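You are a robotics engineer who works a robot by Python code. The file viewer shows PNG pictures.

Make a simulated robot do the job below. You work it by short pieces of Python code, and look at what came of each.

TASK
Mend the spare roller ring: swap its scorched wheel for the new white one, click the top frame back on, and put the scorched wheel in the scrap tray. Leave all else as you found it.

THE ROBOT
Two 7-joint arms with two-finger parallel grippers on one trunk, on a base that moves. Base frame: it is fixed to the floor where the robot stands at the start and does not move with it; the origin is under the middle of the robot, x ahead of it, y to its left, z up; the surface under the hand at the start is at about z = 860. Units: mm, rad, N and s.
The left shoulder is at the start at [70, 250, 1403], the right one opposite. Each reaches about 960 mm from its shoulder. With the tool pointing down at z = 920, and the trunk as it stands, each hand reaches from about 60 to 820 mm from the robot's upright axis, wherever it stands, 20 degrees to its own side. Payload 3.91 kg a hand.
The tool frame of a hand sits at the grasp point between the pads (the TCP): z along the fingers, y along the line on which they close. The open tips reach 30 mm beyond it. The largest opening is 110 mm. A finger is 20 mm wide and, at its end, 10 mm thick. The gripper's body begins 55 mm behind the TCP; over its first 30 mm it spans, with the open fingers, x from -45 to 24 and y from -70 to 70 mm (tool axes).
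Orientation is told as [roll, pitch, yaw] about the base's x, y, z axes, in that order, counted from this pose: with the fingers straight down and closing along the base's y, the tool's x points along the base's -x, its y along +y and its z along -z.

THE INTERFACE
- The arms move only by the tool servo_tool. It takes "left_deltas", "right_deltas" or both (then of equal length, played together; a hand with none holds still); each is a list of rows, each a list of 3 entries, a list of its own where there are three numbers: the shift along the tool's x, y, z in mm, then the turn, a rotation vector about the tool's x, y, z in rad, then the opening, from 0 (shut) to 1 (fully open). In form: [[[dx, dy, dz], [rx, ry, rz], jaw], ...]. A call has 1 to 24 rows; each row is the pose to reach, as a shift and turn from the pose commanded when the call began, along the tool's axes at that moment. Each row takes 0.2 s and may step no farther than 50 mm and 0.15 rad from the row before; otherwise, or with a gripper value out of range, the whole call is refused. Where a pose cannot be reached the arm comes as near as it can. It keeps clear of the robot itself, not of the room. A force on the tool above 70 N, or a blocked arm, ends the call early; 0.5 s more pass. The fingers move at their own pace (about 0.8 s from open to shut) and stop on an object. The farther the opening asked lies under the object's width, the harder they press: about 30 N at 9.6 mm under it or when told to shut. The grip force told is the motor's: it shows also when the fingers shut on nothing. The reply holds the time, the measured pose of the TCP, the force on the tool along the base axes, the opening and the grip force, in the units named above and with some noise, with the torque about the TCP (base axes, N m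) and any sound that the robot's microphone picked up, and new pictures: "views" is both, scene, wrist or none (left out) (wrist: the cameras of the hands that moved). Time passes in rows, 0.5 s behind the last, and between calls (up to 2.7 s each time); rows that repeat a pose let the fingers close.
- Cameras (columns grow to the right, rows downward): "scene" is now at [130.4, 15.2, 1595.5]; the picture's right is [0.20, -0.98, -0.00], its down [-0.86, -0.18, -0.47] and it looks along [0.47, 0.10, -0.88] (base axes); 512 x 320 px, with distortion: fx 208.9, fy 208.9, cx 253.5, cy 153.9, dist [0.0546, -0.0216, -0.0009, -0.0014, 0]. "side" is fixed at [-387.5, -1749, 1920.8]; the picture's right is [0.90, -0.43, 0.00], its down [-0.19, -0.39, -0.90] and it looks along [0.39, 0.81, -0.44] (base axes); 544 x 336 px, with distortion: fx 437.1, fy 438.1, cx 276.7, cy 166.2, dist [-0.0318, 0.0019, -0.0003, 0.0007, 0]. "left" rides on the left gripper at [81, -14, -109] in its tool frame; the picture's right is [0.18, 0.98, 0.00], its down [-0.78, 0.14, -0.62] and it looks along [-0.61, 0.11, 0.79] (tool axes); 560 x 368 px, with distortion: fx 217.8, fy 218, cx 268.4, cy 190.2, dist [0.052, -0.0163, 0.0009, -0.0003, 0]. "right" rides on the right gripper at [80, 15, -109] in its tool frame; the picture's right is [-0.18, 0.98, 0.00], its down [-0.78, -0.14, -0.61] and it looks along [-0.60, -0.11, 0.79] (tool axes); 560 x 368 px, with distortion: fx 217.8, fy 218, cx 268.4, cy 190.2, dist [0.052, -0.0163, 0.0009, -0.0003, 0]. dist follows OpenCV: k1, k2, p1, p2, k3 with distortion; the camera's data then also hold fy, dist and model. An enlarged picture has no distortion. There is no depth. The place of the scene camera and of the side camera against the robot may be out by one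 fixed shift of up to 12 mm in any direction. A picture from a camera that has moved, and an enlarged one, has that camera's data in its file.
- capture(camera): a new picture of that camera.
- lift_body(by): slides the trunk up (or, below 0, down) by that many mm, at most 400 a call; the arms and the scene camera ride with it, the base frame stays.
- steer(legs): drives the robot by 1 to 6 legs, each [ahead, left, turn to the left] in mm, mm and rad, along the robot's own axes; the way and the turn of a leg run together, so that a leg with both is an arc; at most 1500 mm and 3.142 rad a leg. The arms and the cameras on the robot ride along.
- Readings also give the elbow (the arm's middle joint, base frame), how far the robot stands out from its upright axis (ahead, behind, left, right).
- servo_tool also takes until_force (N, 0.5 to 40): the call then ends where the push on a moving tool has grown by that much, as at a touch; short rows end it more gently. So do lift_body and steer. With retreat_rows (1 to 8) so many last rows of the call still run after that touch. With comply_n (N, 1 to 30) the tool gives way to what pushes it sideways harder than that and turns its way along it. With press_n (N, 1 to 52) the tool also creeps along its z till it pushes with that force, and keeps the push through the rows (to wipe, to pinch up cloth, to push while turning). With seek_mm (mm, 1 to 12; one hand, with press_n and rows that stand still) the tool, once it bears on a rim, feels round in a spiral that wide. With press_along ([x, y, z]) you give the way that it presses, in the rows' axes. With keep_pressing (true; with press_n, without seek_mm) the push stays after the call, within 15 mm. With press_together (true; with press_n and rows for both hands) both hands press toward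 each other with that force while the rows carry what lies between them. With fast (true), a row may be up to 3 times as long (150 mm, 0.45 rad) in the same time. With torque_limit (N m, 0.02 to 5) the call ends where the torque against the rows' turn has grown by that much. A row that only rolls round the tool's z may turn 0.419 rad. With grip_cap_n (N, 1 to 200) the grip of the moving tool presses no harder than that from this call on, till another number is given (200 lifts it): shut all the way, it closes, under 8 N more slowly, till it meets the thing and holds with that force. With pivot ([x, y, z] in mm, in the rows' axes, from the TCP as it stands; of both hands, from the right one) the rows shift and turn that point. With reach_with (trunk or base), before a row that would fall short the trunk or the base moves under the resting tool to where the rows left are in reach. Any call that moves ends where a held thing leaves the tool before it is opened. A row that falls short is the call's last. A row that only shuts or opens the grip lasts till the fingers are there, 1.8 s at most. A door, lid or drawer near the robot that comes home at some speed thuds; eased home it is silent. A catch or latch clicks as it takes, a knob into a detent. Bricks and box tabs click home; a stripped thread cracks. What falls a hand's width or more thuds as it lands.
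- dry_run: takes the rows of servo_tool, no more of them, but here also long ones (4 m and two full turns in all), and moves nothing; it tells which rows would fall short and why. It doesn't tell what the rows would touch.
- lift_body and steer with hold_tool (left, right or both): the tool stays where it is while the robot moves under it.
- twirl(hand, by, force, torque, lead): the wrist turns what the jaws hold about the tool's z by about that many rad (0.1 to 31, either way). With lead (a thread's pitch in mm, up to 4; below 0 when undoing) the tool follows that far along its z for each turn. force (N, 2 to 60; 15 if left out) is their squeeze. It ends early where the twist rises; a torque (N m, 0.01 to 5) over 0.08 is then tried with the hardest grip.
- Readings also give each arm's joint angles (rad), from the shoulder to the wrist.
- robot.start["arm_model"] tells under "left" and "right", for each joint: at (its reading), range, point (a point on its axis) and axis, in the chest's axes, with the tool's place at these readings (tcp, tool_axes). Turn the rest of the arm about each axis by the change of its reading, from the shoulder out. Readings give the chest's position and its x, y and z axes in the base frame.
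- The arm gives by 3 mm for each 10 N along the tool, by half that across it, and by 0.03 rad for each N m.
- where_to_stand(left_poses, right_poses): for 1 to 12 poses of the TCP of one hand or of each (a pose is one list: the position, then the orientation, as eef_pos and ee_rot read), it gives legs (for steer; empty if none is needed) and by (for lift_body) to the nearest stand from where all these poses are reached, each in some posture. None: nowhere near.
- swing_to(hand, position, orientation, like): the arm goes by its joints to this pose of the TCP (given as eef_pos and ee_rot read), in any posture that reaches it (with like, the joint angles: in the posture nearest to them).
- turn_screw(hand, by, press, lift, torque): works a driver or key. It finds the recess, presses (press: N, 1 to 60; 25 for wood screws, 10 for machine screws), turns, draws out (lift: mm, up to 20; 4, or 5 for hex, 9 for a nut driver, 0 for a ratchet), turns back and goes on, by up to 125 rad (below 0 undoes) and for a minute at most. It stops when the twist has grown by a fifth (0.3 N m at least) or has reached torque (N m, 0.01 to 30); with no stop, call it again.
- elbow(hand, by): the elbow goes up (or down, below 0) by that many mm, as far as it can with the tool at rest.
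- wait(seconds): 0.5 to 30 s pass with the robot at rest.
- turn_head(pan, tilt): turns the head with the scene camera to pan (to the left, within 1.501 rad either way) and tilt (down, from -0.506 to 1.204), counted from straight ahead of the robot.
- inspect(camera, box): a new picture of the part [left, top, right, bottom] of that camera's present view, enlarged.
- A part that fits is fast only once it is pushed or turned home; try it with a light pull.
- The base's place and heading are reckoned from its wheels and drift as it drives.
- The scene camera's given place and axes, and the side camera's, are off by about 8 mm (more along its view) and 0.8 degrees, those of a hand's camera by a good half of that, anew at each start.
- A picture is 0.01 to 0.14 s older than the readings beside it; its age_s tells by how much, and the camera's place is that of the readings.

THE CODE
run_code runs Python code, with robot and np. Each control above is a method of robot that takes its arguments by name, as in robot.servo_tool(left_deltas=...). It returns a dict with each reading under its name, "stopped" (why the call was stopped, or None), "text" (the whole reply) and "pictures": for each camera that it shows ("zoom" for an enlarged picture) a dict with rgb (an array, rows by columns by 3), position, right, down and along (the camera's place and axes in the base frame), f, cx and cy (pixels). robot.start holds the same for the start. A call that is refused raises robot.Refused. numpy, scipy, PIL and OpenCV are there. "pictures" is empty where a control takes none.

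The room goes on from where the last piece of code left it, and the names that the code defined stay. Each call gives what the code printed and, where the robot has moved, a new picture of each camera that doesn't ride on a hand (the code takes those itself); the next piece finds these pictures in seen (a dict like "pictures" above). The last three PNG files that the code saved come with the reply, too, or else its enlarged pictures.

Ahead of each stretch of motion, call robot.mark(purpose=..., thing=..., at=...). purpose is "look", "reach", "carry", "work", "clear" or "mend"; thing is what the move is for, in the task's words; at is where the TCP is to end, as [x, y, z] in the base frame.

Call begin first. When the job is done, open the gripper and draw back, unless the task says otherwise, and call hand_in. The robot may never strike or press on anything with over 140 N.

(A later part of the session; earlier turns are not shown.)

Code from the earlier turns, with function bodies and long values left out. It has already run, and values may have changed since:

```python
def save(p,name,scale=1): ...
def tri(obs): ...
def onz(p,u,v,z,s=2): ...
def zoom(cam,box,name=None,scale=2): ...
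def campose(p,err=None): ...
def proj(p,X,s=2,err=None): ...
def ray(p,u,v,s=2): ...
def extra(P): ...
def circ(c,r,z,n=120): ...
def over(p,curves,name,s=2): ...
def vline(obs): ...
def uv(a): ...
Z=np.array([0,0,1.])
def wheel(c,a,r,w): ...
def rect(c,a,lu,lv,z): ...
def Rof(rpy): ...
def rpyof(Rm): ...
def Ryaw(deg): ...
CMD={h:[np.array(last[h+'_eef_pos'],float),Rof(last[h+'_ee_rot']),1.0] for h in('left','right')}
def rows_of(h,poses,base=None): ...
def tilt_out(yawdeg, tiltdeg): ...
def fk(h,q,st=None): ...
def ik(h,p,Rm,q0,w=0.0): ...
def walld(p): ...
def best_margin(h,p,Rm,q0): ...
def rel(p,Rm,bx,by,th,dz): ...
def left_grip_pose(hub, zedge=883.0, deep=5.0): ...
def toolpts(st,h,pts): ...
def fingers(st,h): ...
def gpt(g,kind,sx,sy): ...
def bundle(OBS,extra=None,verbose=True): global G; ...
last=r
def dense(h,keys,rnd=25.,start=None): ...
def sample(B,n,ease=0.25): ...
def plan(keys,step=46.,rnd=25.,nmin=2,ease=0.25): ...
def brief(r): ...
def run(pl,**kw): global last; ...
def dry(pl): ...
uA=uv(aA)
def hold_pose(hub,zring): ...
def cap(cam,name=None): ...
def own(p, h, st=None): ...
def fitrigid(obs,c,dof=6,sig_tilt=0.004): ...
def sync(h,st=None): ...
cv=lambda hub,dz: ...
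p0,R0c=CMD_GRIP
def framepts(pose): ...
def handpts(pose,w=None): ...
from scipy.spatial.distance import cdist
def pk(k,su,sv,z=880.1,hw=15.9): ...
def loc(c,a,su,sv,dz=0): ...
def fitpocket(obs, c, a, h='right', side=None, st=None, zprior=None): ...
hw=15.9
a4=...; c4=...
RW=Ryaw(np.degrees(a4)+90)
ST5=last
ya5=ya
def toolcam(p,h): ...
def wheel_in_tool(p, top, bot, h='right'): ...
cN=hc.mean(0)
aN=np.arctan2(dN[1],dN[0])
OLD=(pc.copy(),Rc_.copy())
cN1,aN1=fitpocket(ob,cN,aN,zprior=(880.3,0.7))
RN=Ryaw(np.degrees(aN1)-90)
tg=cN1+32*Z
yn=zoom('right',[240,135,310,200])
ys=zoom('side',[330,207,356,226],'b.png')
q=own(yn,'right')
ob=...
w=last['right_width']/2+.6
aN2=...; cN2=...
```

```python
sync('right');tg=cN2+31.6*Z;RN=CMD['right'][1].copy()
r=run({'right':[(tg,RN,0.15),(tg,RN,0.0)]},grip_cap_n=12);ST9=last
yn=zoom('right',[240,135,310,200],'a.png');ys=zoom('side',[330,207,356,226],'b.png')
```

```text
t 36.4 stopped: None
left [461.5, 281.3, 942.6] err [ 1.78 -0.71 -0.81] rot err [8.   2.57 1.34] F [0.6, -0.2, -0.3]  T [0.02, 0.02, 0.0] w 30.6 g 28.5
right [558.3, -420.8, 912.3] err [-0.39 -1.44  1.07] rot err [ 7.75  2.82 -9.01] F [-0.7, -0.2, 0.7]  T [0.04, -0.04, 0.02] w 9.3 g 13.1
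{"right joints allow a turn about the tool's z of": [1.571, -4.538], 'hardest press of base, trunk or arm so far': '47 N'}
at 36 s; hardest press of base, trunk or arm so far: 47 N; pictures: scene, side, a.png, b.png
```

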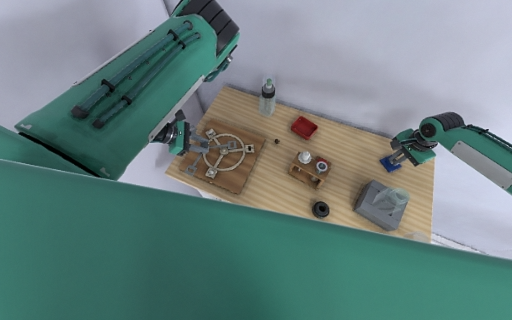

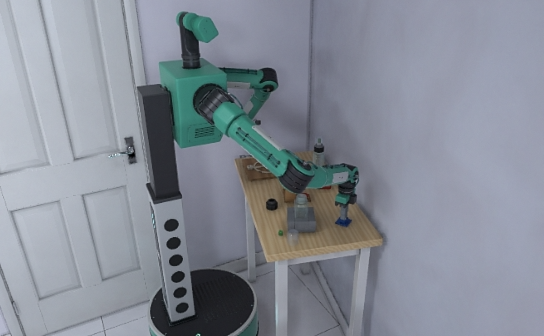

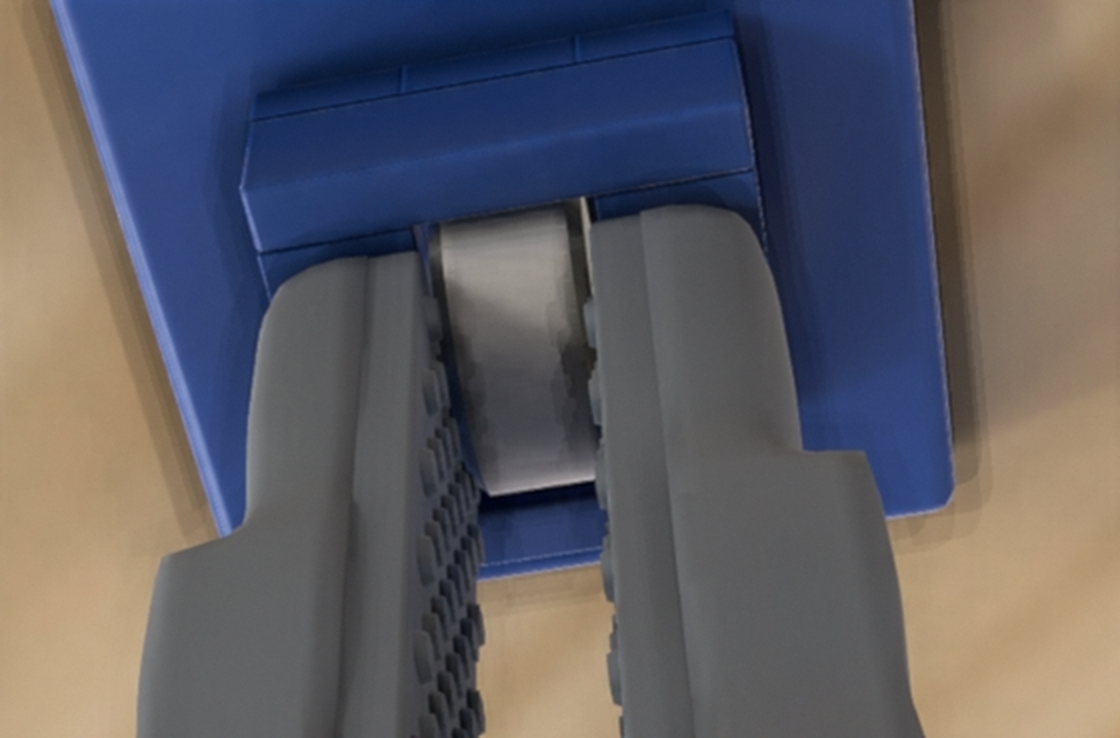

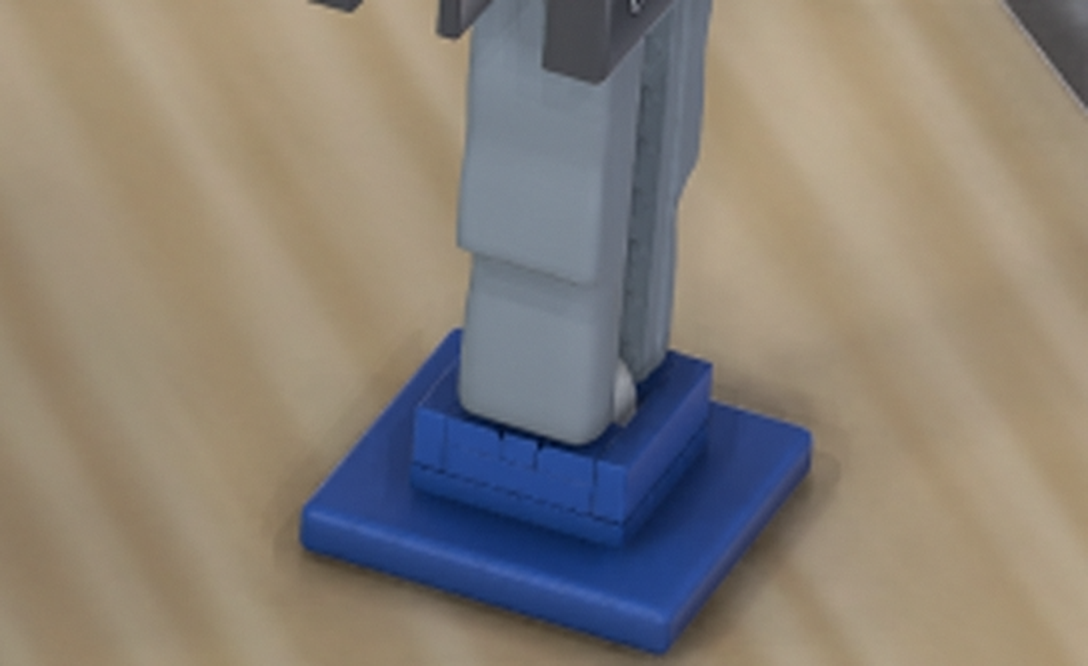

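```python
pc=CMD['right'][0].copy();preA=c4+49*Z
pl=plan({'right':[(pc+40*Z,RN,0.),(np.array([572,-350,990.]),Ryaw(-45),0.),(np.array([575,-70,990.]),Ryaw(5),0.),(np.r_[c4[:2],962],RW,0.),(preA,RW,0.)]},step=42,rnd=24,ease=.27)
print(len(pl['right']),[p[0].round().tolist() for p in pl['right']]);dry(pl)
robot.mark(purpose='carry',thing='new white wheel',at=(c4+32*Z).tolist())
r=run(pl);ST10=last
yp=zoom('right',[235,115,315,200],'a.png');ys=zoom('side',[266,158,292,178],'b.png');yq=zoom('right',[355,90,480,230],'c.png')
```

```text
19 [[559.0, -419.0, 920.0], [559.0, -419.0, 936.0], [561.0, -407.0, 957.0], [566.0, -379.0, 974.0], [572.0, -343.0, 989.0], [573.0, -302.0, 990.0], [573.0, -261.0, 990.0], [573.0, -220.0, 990.0], [574.0, -178.0, 990.0], [574.0, -137.0, 990.0], [575.0, -96.0, 990.0], [570.0, -56.0, 988.0], [557.0, -17.0, 982.0], [545.0, 22.0, 976.0], [532.0, 59.0, 970.0], [522.0, 90.0, 966.0], [515.0, 110.0, 954.0], [514.0, 113.0, 938.0], [514.0, 113.0, 930.0]]
every row is in reach
t 41.2 stopped: None
left [461.3, 282.5, 942.2] err [ 1.58  0.49 -1.21] rot err [ 5.01  5.33 -2.18] F [0.0, 0.5, 0.1]  T [0.0, 0.0, 0.04] w 30.6 g 28.1
right [517.7, 109.9, 931.9] err [ 3.49 -3.24  2.09] rot err [ 5.45  2.7  -9.42] F [-0.1, -0.1, 0.3]  T [0.03, -0.02, 0.04] w 9.3 g 13.3
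{"right joints allow a turn about the tool's z of": [2.443, -4.014], 'hardest press of base, trunk or arm so far': '47 N'}
at 41 s; hardest press of base, trunk or arm so far: 47 N; pictures: scene, side, a.png, b.png, c.png
```

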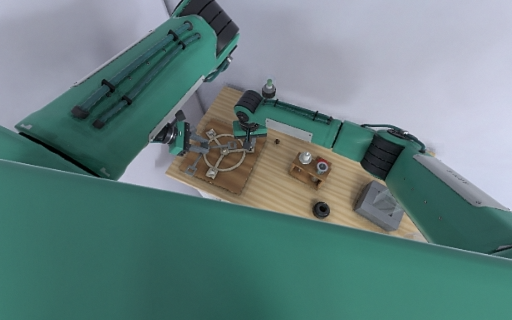

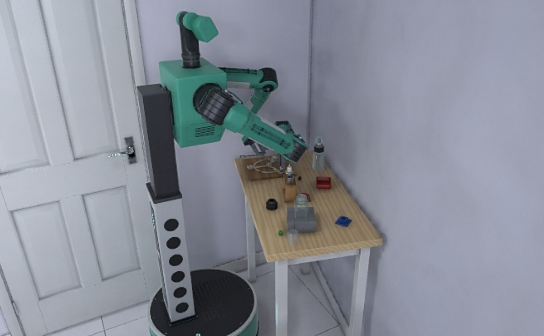

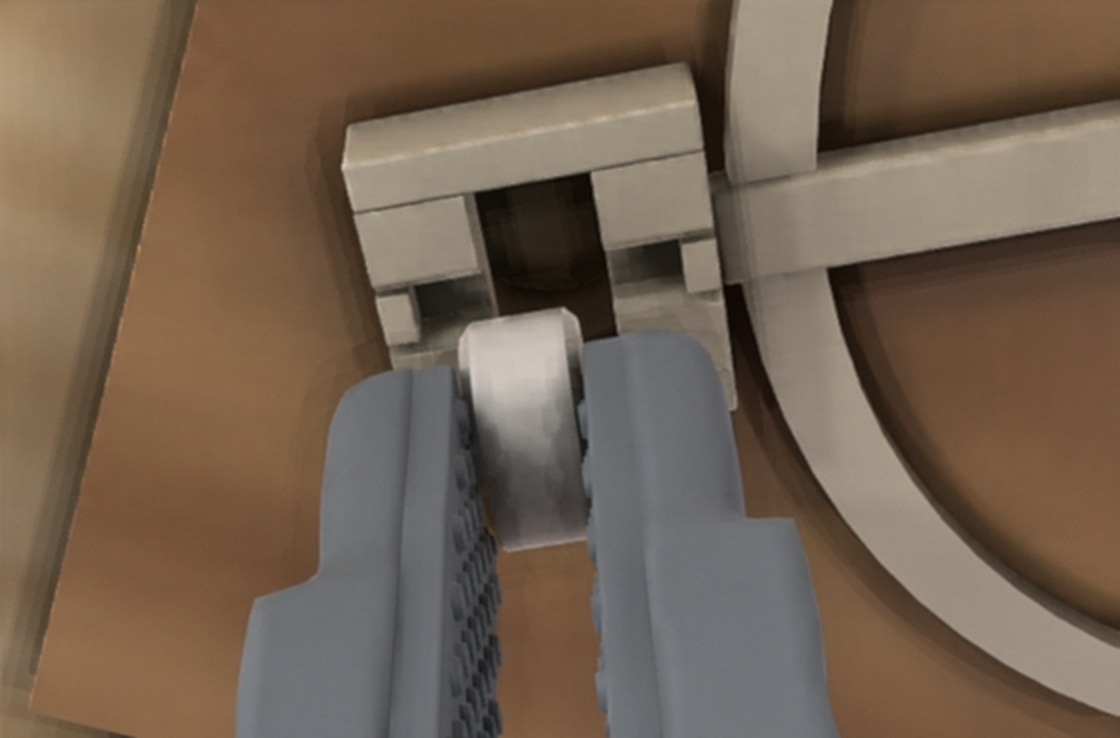

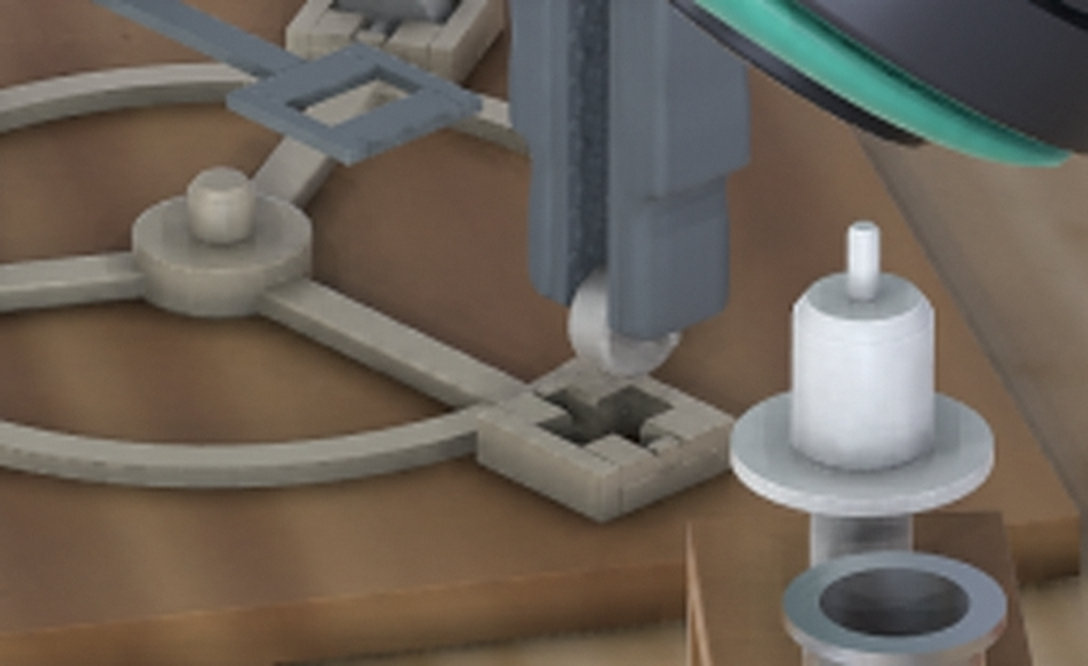

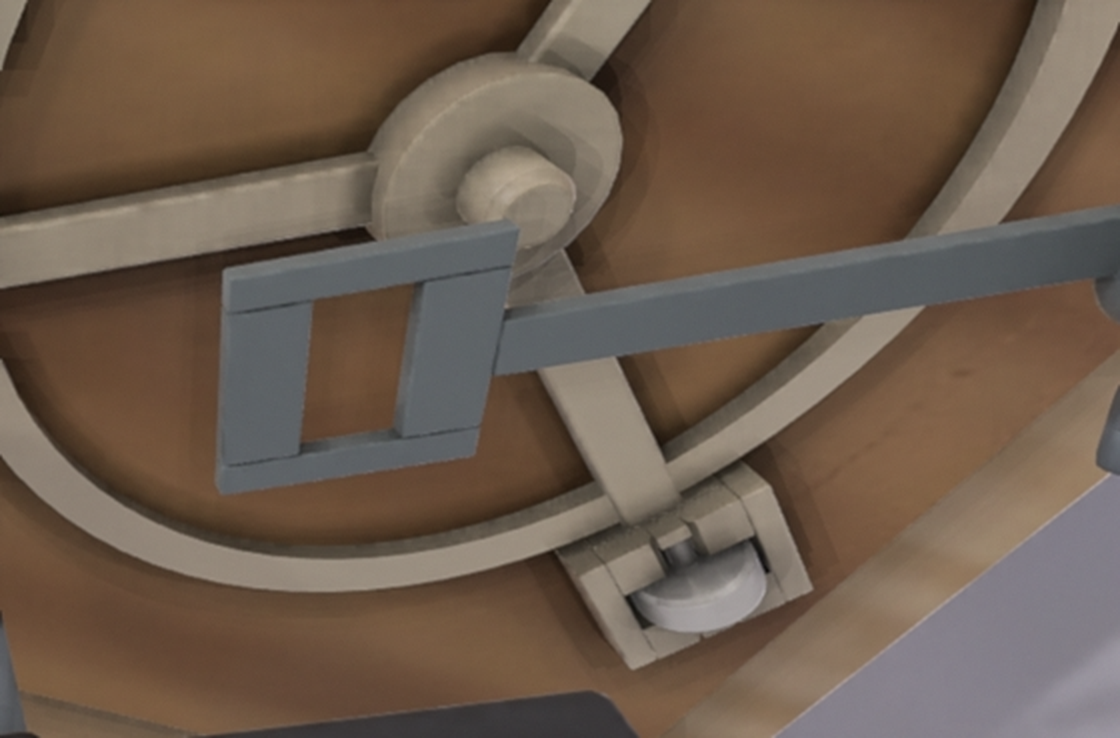

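```python
q=own(yp,'right')
ob=[(q,hw,-hw,0,342,168),(q,-hw,-hw,0,696,105),(q,-hw,hw,0,736,409),(q,hw,-hw,-9.4,348,124),(q,-hw,-hw,-9.4,687,61),(q,5.85,-11.2,0,465,195),(q,-5.85,-11.2,0,591,172)]
fitpocket(ob,c4,a4)
w=last['right_width']/2+.6
c5,a5=fitpocket(ob,c4,a4,side=(ys,[(-hw,-hw,0,477,416),(hw,-hw,0,604,477),(hw,-hw,-9.4,601,523)],[([9.7,w,29.6],565,309)]))
wheel_in_tool(yp,(517,315),(545,546))
print('hand yaw',np.degrees(last['right_ee_rot']))
over(q,[rect(c5,a5,32,32,c5[2]),rect(c5,a5,11.7,22.4,c5[2])]+wheel(toolpts(last,'right',[-.8,0,34.2]),np.radians(np.degrees(last['right_ee_rot'][2])+90),10,9.4),'a.png')
```

```text
centre [514.77 111.4  878.6 ] deg -73.02 in tool [ 2.33  1.96 53.32] res [[1.0, -1.0], [-0.0, -3.0], [0.0, 1.0], [1.0, 1.0], [-0.0, 1.0], [-2.0, 0.0], [0.0, 0.0], [0.0, 0.0]]
centre [514.25 111.32 879.83] deg -72.97 in tool [ 2.85  2.03 52.08] res [[-1.0, -1.0], [1.0, -3.0], [2.0, 3.0], [-1.0, 1.0], [1.0, 0.0], [-2.0, 1.0], [0.0, 1.0], [0.0, -0.0], [-3.0, -0.0], [1.0, 4.0], [1.0, -3.0], [-0.0, 0.0]]
r 9 centre x,z [ 8.33 19.8 ]
r 9.5 centre x,z [ 4.   26.86]
r 10 centre x,z [-0.32 33.92]
hand yaw [ 0.34  0.06 16.62]
at 41 s; hardest press of base, trunk or arm so far: 47 N; pictures: a.png
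```

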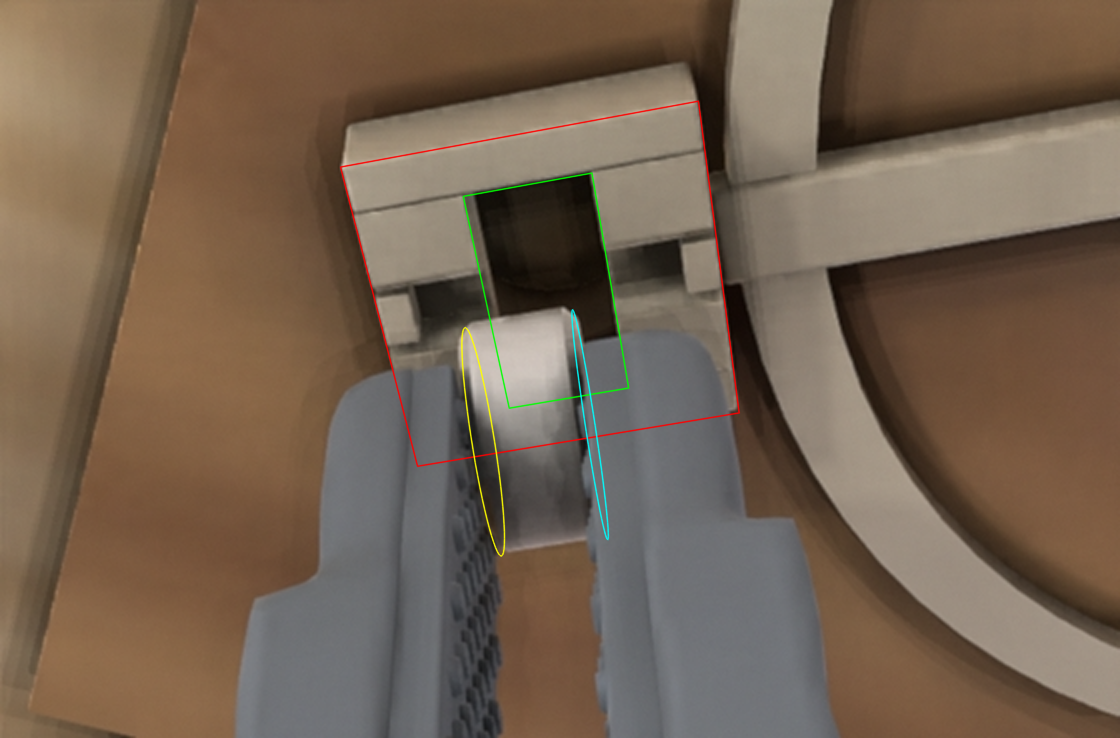

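```python
sync('right');RW=Ryaw(np.degrees(a5)+90)
WT=np.array([-.5,0,34.2])
tg=c5+11.0*Z-RW@WT
r=run(plan({'right':[(tg,RW,0.)]},step=4,nmin=3),until_force=3);ST11=last
yp=zoom('right',[240,125,310,190]);over(own(yp,'right'),[rect(c5,a5,32,32,c5[2])],'a.png');ys=zoom('side',[266,160,292,178],'b.png')
```

```text
t 42.3 stopped: None
left [461.3, 282.5, 942.2] err [ 1.58  0.49 -1.21] rot err [ 5.01  5.33 -2.18] F [0.5, 0.6, 0.7]  T [0.01, 0.01, -0.06] w 30.6 g 28.5
right [512.8, 112.7, 925.8] err [-0.97  1.53  0.77] rot err [-3.01 -7.21  4.75] F [0.9, 0.3, 0.0]  T [-0.03, 0.03, 0.02] w 9.3 g 12.4
{"right joints allow a turn about the tool's z of": [2.443, -4.014], 'hardest press of base, trunk or arm so far': '47 N'}
at 42 s; hardest press of base, trunk or arm so far: 47 N; pictures: scene, side, a.png, b.png
```

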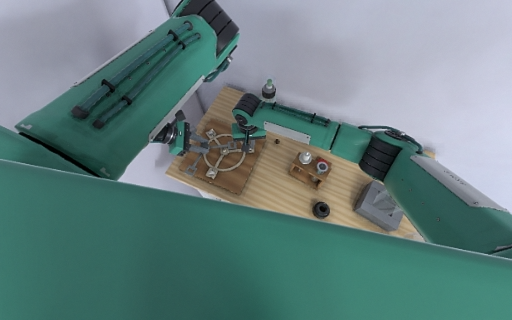

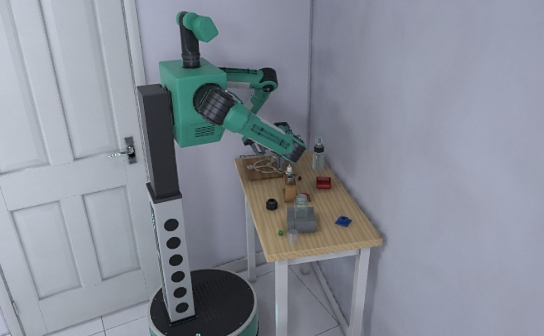

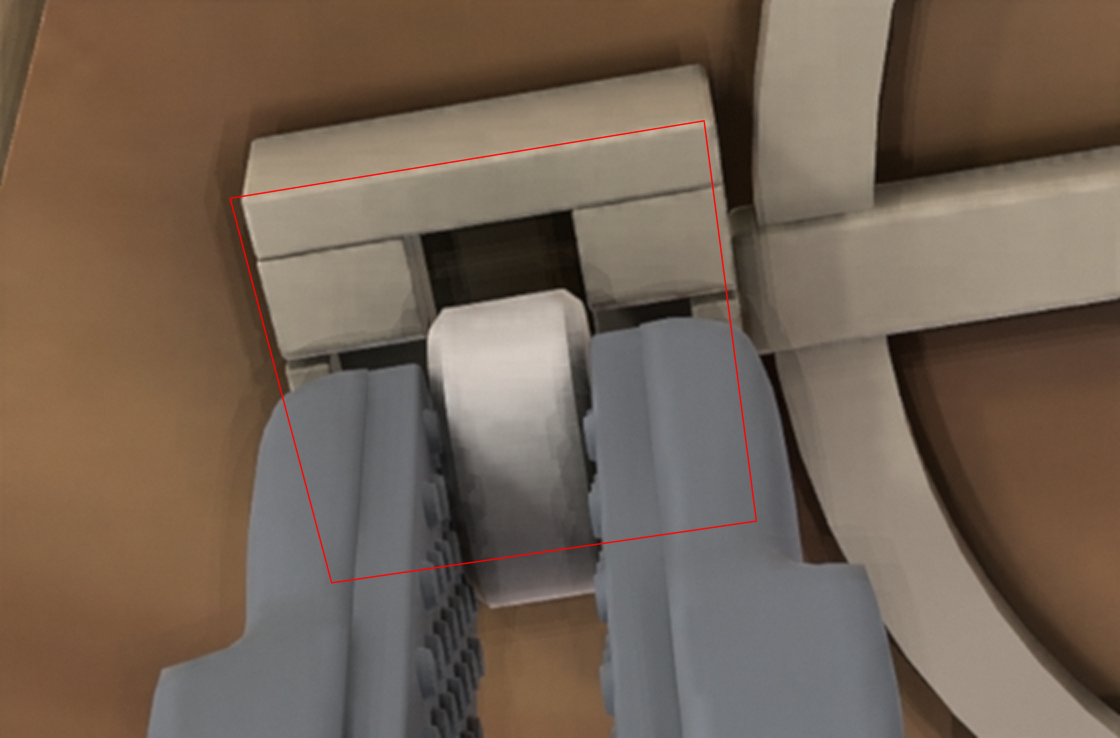

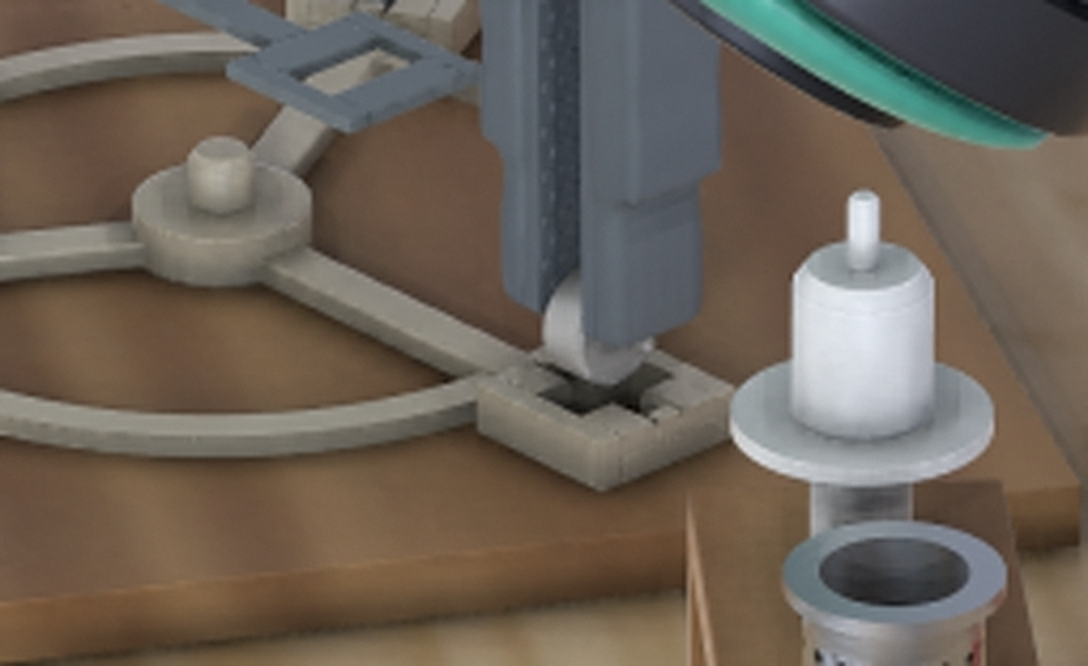

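```python
q=own(yp,'right')
ob=[(q,hw,-hw,0,243,199),(q,-hw,-hw,0,714,120),(q,hw,-hw,-9.4,253,140),(q,-hw,-hw,-9.4,703,64),(q,5.85,-11.2,0,402,236),(q,-5.85,-11.2,0,572,209)]
fitpocket(ob,c5,a5)
c6,a6=fitpocket(ob,c5,a5,side=(ys,[(-hw,-hw,0,477,385),(hw,-hw,0,604,446),(hw,-hw,-9.4,601,492)],[([9.7,w,29.6],537,315)]))
# the same fit on the picture with the old wheel seated and gripped
q5=own(ya5,'right',ST5)
fitpocket([(q5,hw,-hw,0,231,182),(q5,-hw,-hw,0,740,93),(q5,hw,-hw,-9.4,241,112),(q5,-hw,-hw,-9.4,725,28),(q5,5.85,-11.2,0,404,216),(q5,-5.85,-11.2,0,585,188)],c4,a4,st=ST5,zprior=(880.8,.3))
print(np.degrees(last['right_ee_rot']),np.degrees(ST5['right_ee_rot']))
```

```text
centre [514.3  112.08 879.47] deg -72.81 in tool [-0.97 -0.81 46.35] res [[-0.0, 0.0], [-2.0, 1.0], [0.0, -2.0], [-0.0, -2.0], [1.0, 2.0], [1.0, 1.0], [0.0, 0.0]]
centre [513.85 112.05 880.44] deg -72.74 in tool [-0.54 -0.71 45.37] res [[-2.0, 1.0], [-0.0, 1.0], [-1.0, -1.0], [1.0, -3.0], [0.0, 2.0], [1.0, 1.0], [-1.0, -0.0], [-3.0, -0.0], [1.0, 4.0], [2.0, -3.0], [0.0, 0.0]]
centre [514.93 111.79 880.88] deg -72.63 in tool [-0.25 -0.16 31.92] res [[0.0, -2.0], [-3.0, 1.0], [1.0, -1.0], [-1.0, -1.0], [0.0, 3.0], [2.0, 0.0], [0.0, 0.0], [1.0, 0.0]]
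[-0.29 -0.34 17.3 ] [ 0.06 -0.29 17.07]
at 42 s; hardest press of base, trunk or arm so far: 47 N; pictures: none, as the robot has not moved
```

```python
sync('right');pc,Rc_=CMD['right'][0].copy(),CMD['right'][1].copy()
seat=c6-Rc_@np.array([-.25,-.16,31.9]);print(seat-pc)
rows=[(np.r_[seat[:2],pc[2]+(seat[2]-pc[2])*f],Rc_,0.) for f in(.12,.32,.52,.7,.83,.93,1.0,1.06)]
robot.mark(purpose='carry',thing='new white wheel',at=seat.tolist())
r=run({'right':rows},until_force=3);ST12=last
yp=zoom('right',[240,135,310,200],'a.png');ys=zoom('side',[266,160,292,178],'b.png')
```

```text
[  0.54  -0.48 -13.47]
t 44.7 stopped: stopped in row 8 (right hand): the force on the tool changed by as much as was asked; the commanded pose now lies on the row's line, as far along as the tool got
left [461.3, 282.5, 942.2] err [ 1.58  0.49 -1.21] rot err [ 5.01  5.33 -2.18] F [-0.3, 0.4, -0.5]  T [0.0, 0.01, 0.01] w 30.6 g 28.8
right [513.9, 113.7, 911.8] err [0.56 1.48 0.27] rot err [1.91 0.59 0.01] F [0.9, -0.3, -0.4]  T [0.01, 0.0, 0.0] w 9.3 g 12.5
{"right joints allow a turn about the tool's z of": [2.443, -4.014], 'hardest press of base, trunk or arm so far': '47 N', 'stopped in row 8 (right hand)': "the force on the tool changed by as much as was asked; the commanded pose now lies on the row's line, as far along as the tool got"}
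at 45 s; hardest press of base, trunk or arm so far: 47 N; pictures: scene, side, a.png, b.png
```

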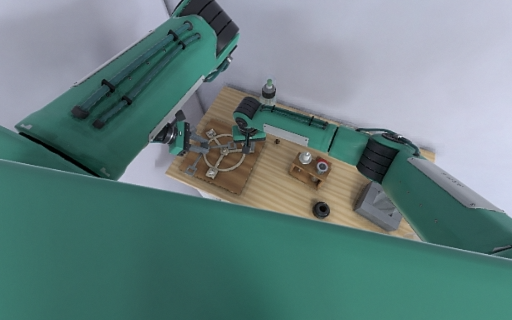

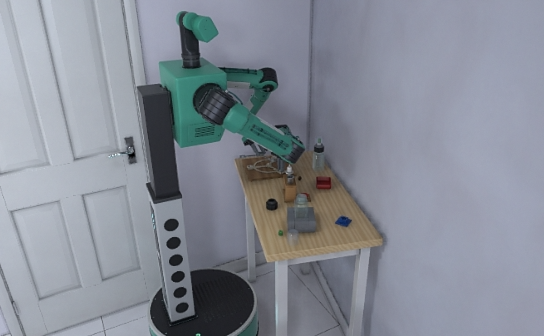

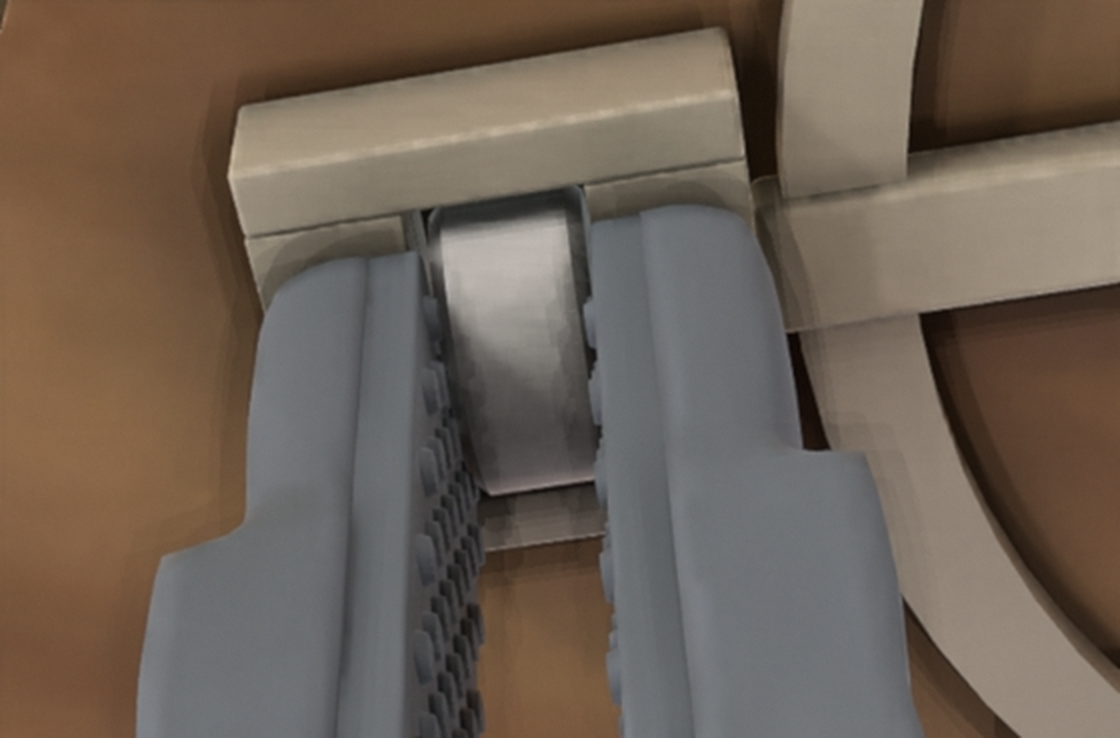

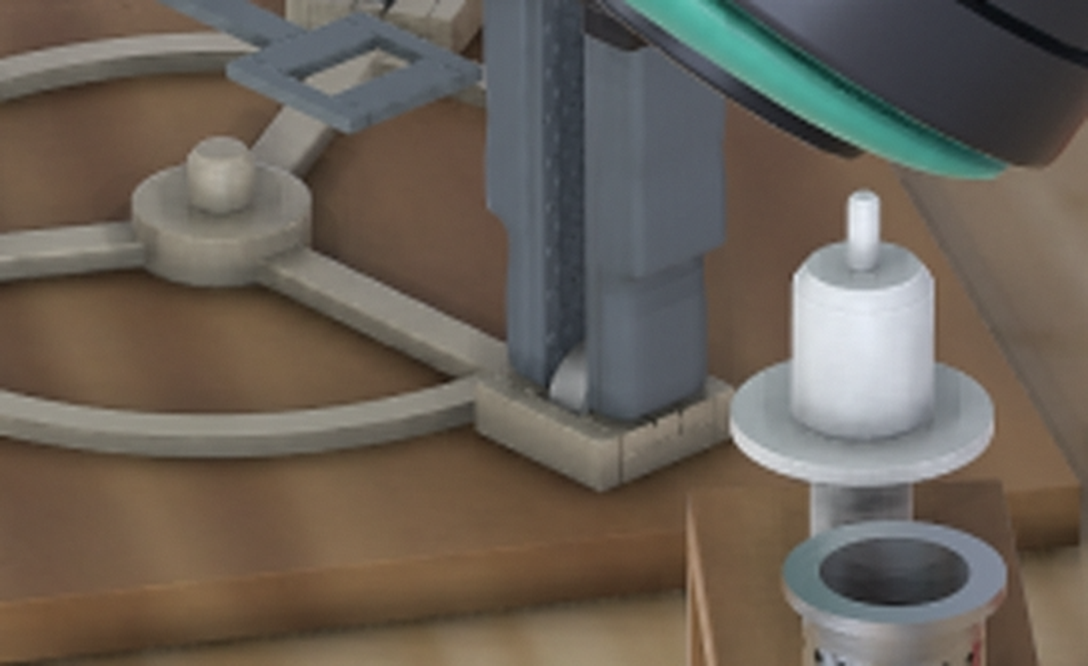

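```python
sync('right');pc,Rc_=CMD['right'][0].copy(),CMD['right'][1].copy()
robot.mark(purpose='clear',thing='new white wheel',at=pc.tolist())
r=run({'right':[(pc,Rc_,.24)]})
yp=zoom('right',[240,135,310,200],'a.png');yl=zoom('left',[120,0,400,215],'b.png');STL=last
```

```text
t 45.2 stopped: None
left [461.3, 282.5, 942.2] err [ 1.58  0.49 -1.21] rot err [ 5.01  5.33 -2.18] F [0.6, 0.1, 0.3] [-0.05, 0.0, -0.15] T [0.01, 0.01, 0.0] w 30.6 g 28.6
right [514.2, 114.1, 911.7] err [ 0.3  0.4 -0.1] rot err [-2.8   2.27 -1.01] F [-0.1, 0.6, -0.2] [0.16, -0.1, 0.13] T [0.01, -0.01, 0.0] w 26.5 g 0.0
{"right joints allow a turn about the tool's z of": [2.443, -4.014], 'hardest press of base, trunk or arm so far': '47 N'}
at 45 s; hardest press of base, trunk or arm so far: 47 N; pictures: scene, side, a.png, b.png
```

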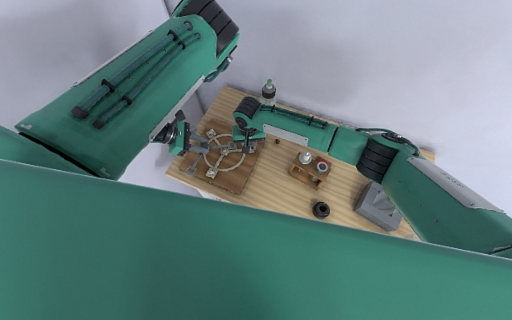

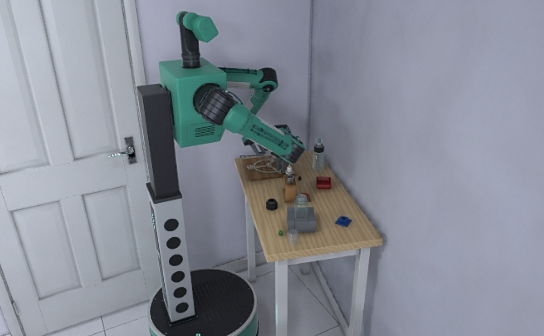

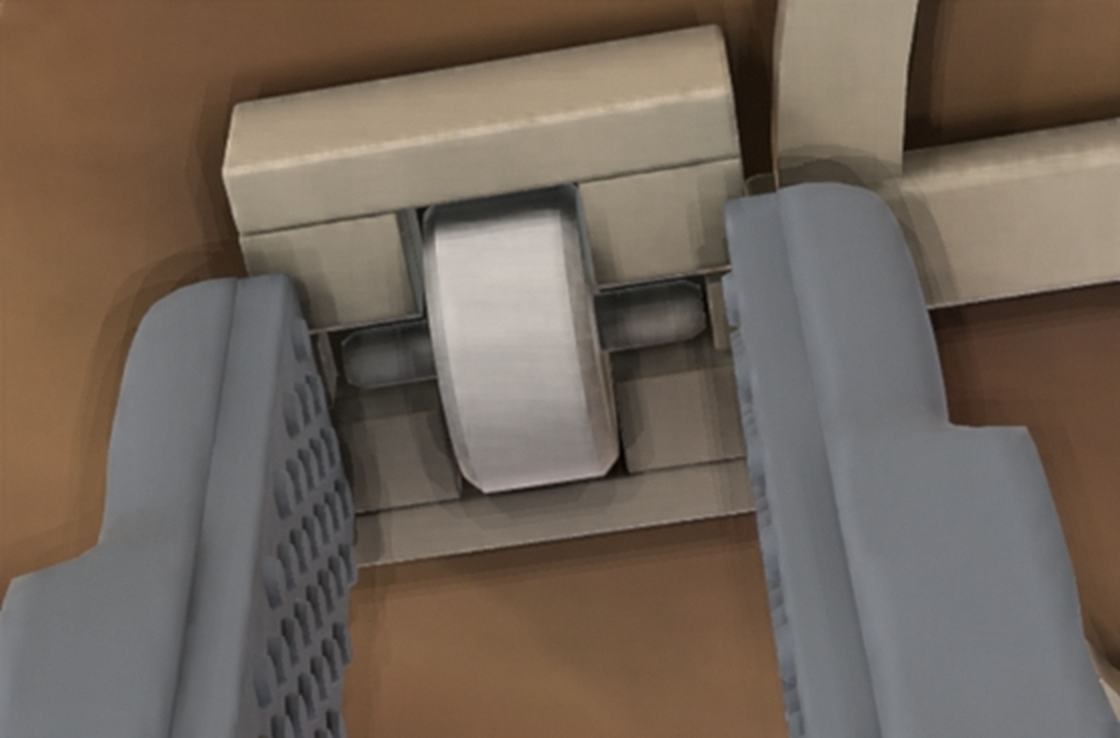

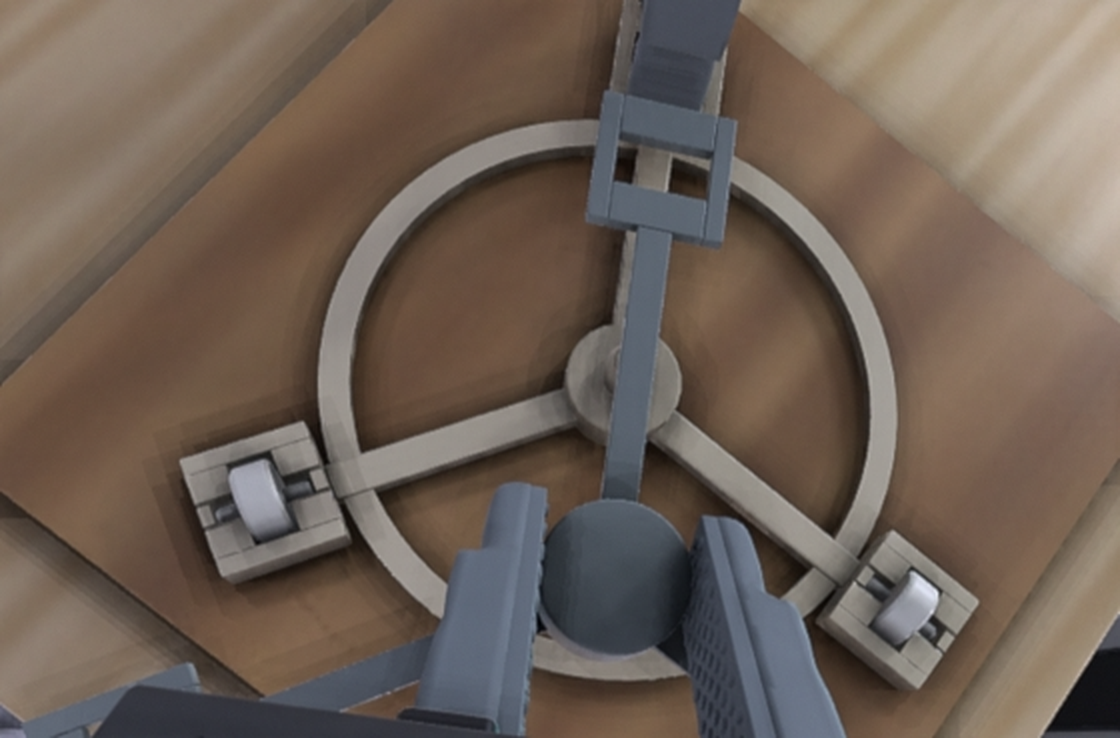

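```python
pc,Rc_=CMD['right'][0].copy(),CMD['right'][1].copy()
waitR=np.r_[OLD[0][:2],932]
pr_=sample(dense('right',[(pc+26*Z,Rc_,.24),(waitR+8*Z,Rc_,.24),(waitR,Rc_,.24)],rnd=12),7,.3)[0]
preL=p0+15*Z
pl_=sample(dense('left',[(p0+28*Z-8*uA,R0c,0.),(preL,R0c,0.)],rnd=10),6,.35)[0]
pl_=[tuple(CMD['left'])]*3+pl_;pr_=pr_+[pr_[-1]]*2
for a,b in zip(pl_,pr_): print(a[0],b[0],'frame %.0f'%cdist(framepts(a),handpts(b)).min())
robot.mark(purpose='carry',thing='top frame',at=preL.tolist())
r=run({'left':pl_,'right':pr_});ST13=last
yl=zoom('left',[150,20,410,215],'a.png');Rp=cap('right','b.png');ys=zoom('side',[245,147,295,180],'c.png')
```

```text
[459.72 282.01 943.41] [513.9 113.7 920.9] frame 20
[459.72 282.01 943.41] [518.44 105.68 937.84] frame 31
[459.72 282.01 943.41] [531.69  82.25 938.49] frame 56
[461.33 276.82 942.65] [544.94  58.81 939.  ] frame 77
[465.3  264.03 940.78] [558.19  35.38 939.51] frame 90
[470.28 248.01 938.44] [568.83  16.57 938.29] frame 95
[475.23 232.08 935.64] [570.9  12.9 932. ] frame 82
[478.26 222.44 927.08] [570.9  12.9 932. ] frame 74
[479.14 219.7  922.41] [570.9  12.9 932. ] frame 72
t 48.1 stopped: None
left [480.1, 218.9, 921.4] err [ 0.96 -0.8  -1.01] rot err [ 5.01  5.33 -2.18] F [0.2, -0.4, -0.9]  T [-0.02, -0.01, -0.02] w 30.6 g 28.5
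right [569.6, 13.0, 931.8] err [-1.3  0.1 -0.2] rot err [-3.1   3.22  0.99] F [-0.7, -0.4, -0.4]  T [0.04, 0.01, 0.02] w 26.5 g 0.0
{"left joints allow a turn about the tool's z of": [3.142, -2.793], "right joints allow a turn about the tool's z of": [2.618, -3.84], 'hardest press of base, trunk or arm so far': '47 N'}
at 48 s; hardest press of base, trunk or arm so far: 47 N; pictures: scene, side, a.png, b.png, c.png
```

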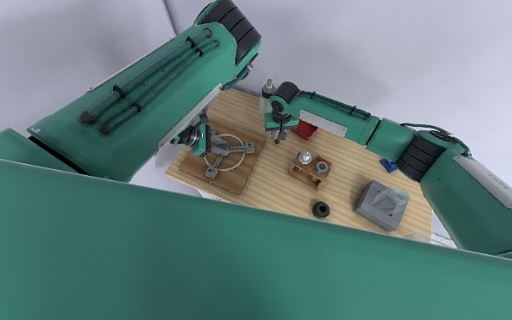

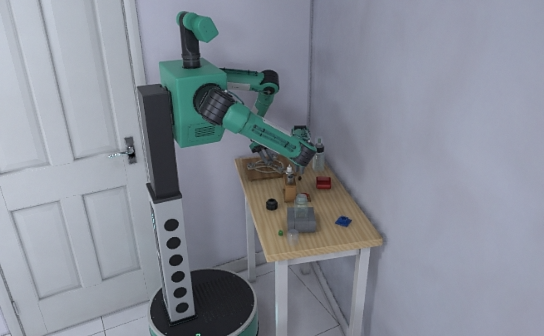

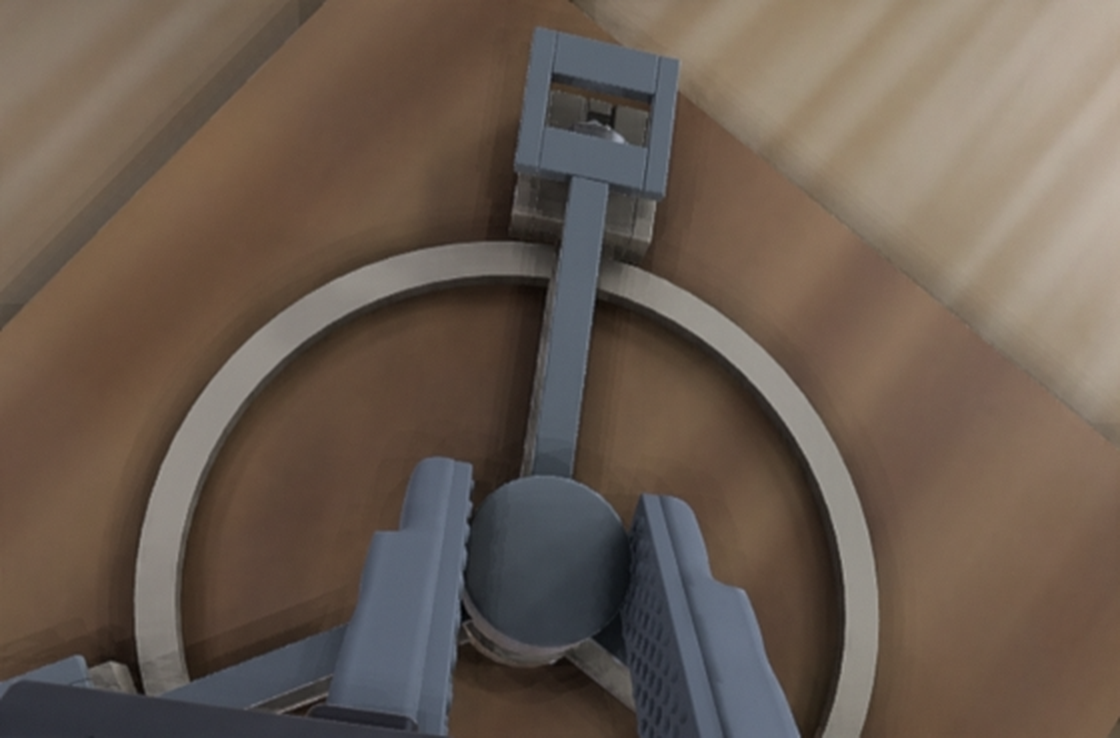

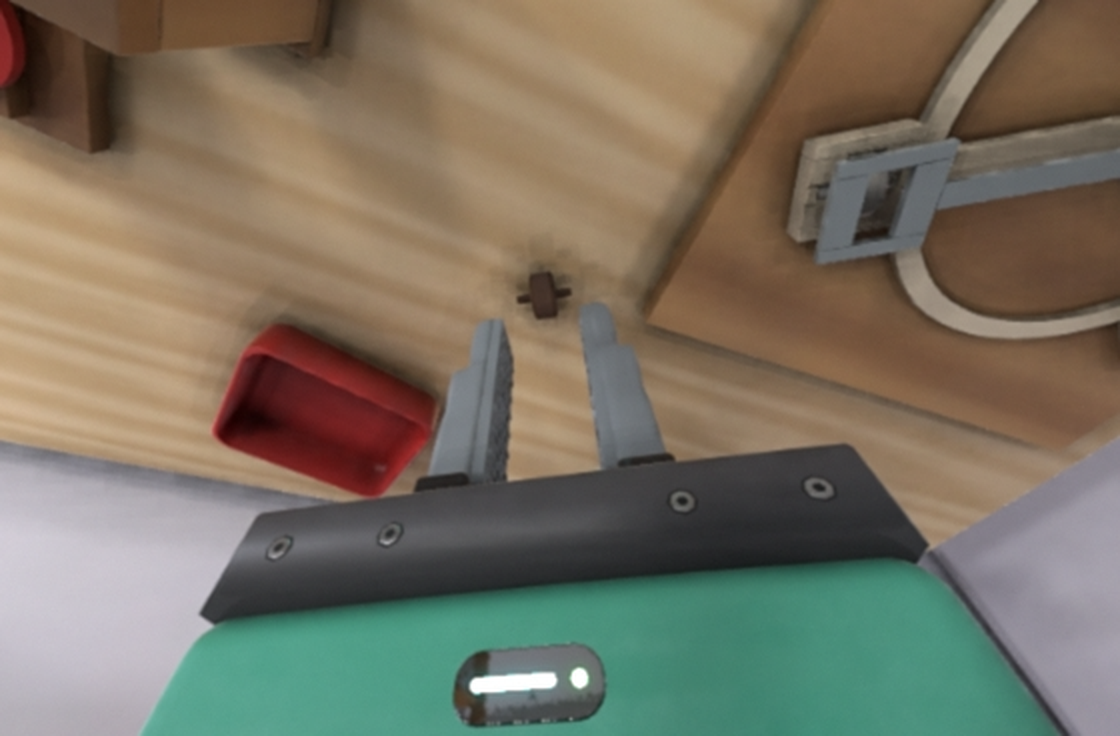

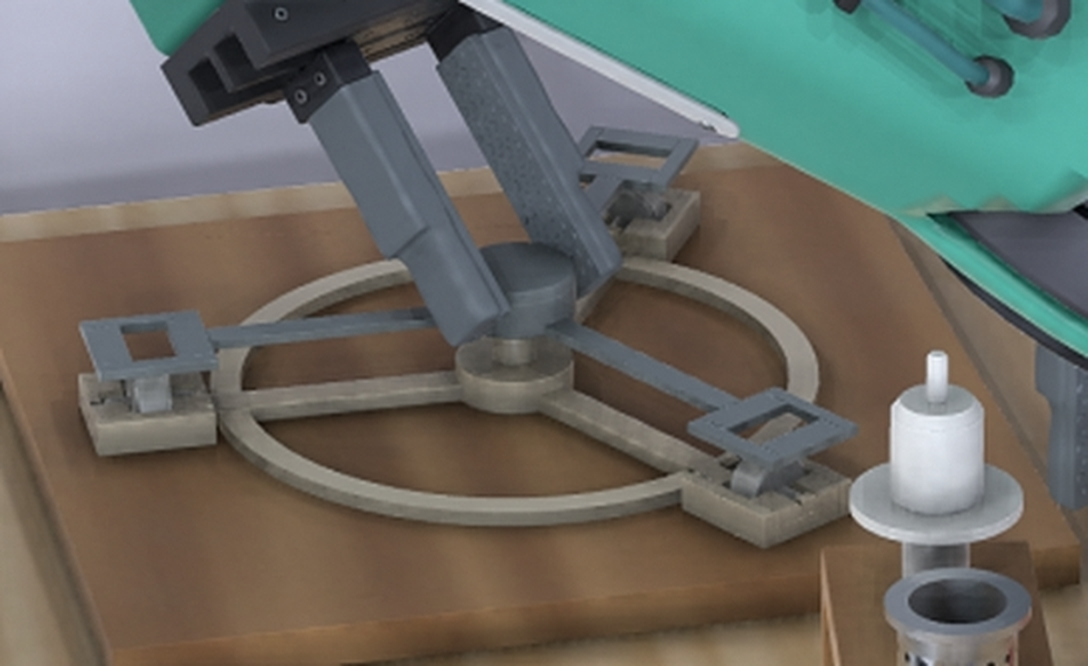

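```python
ta=zoom('right',[385,45,495,140],'a.png');tb=zoom('side',[246,159,270,174],'b.png');tc=zoom('side',[262,151,288,179],'c.png')
```

```text
at 48 s; hardest press of base, trunk or arm so far: 47 N; pictures: a.png, b.png, c.png
```

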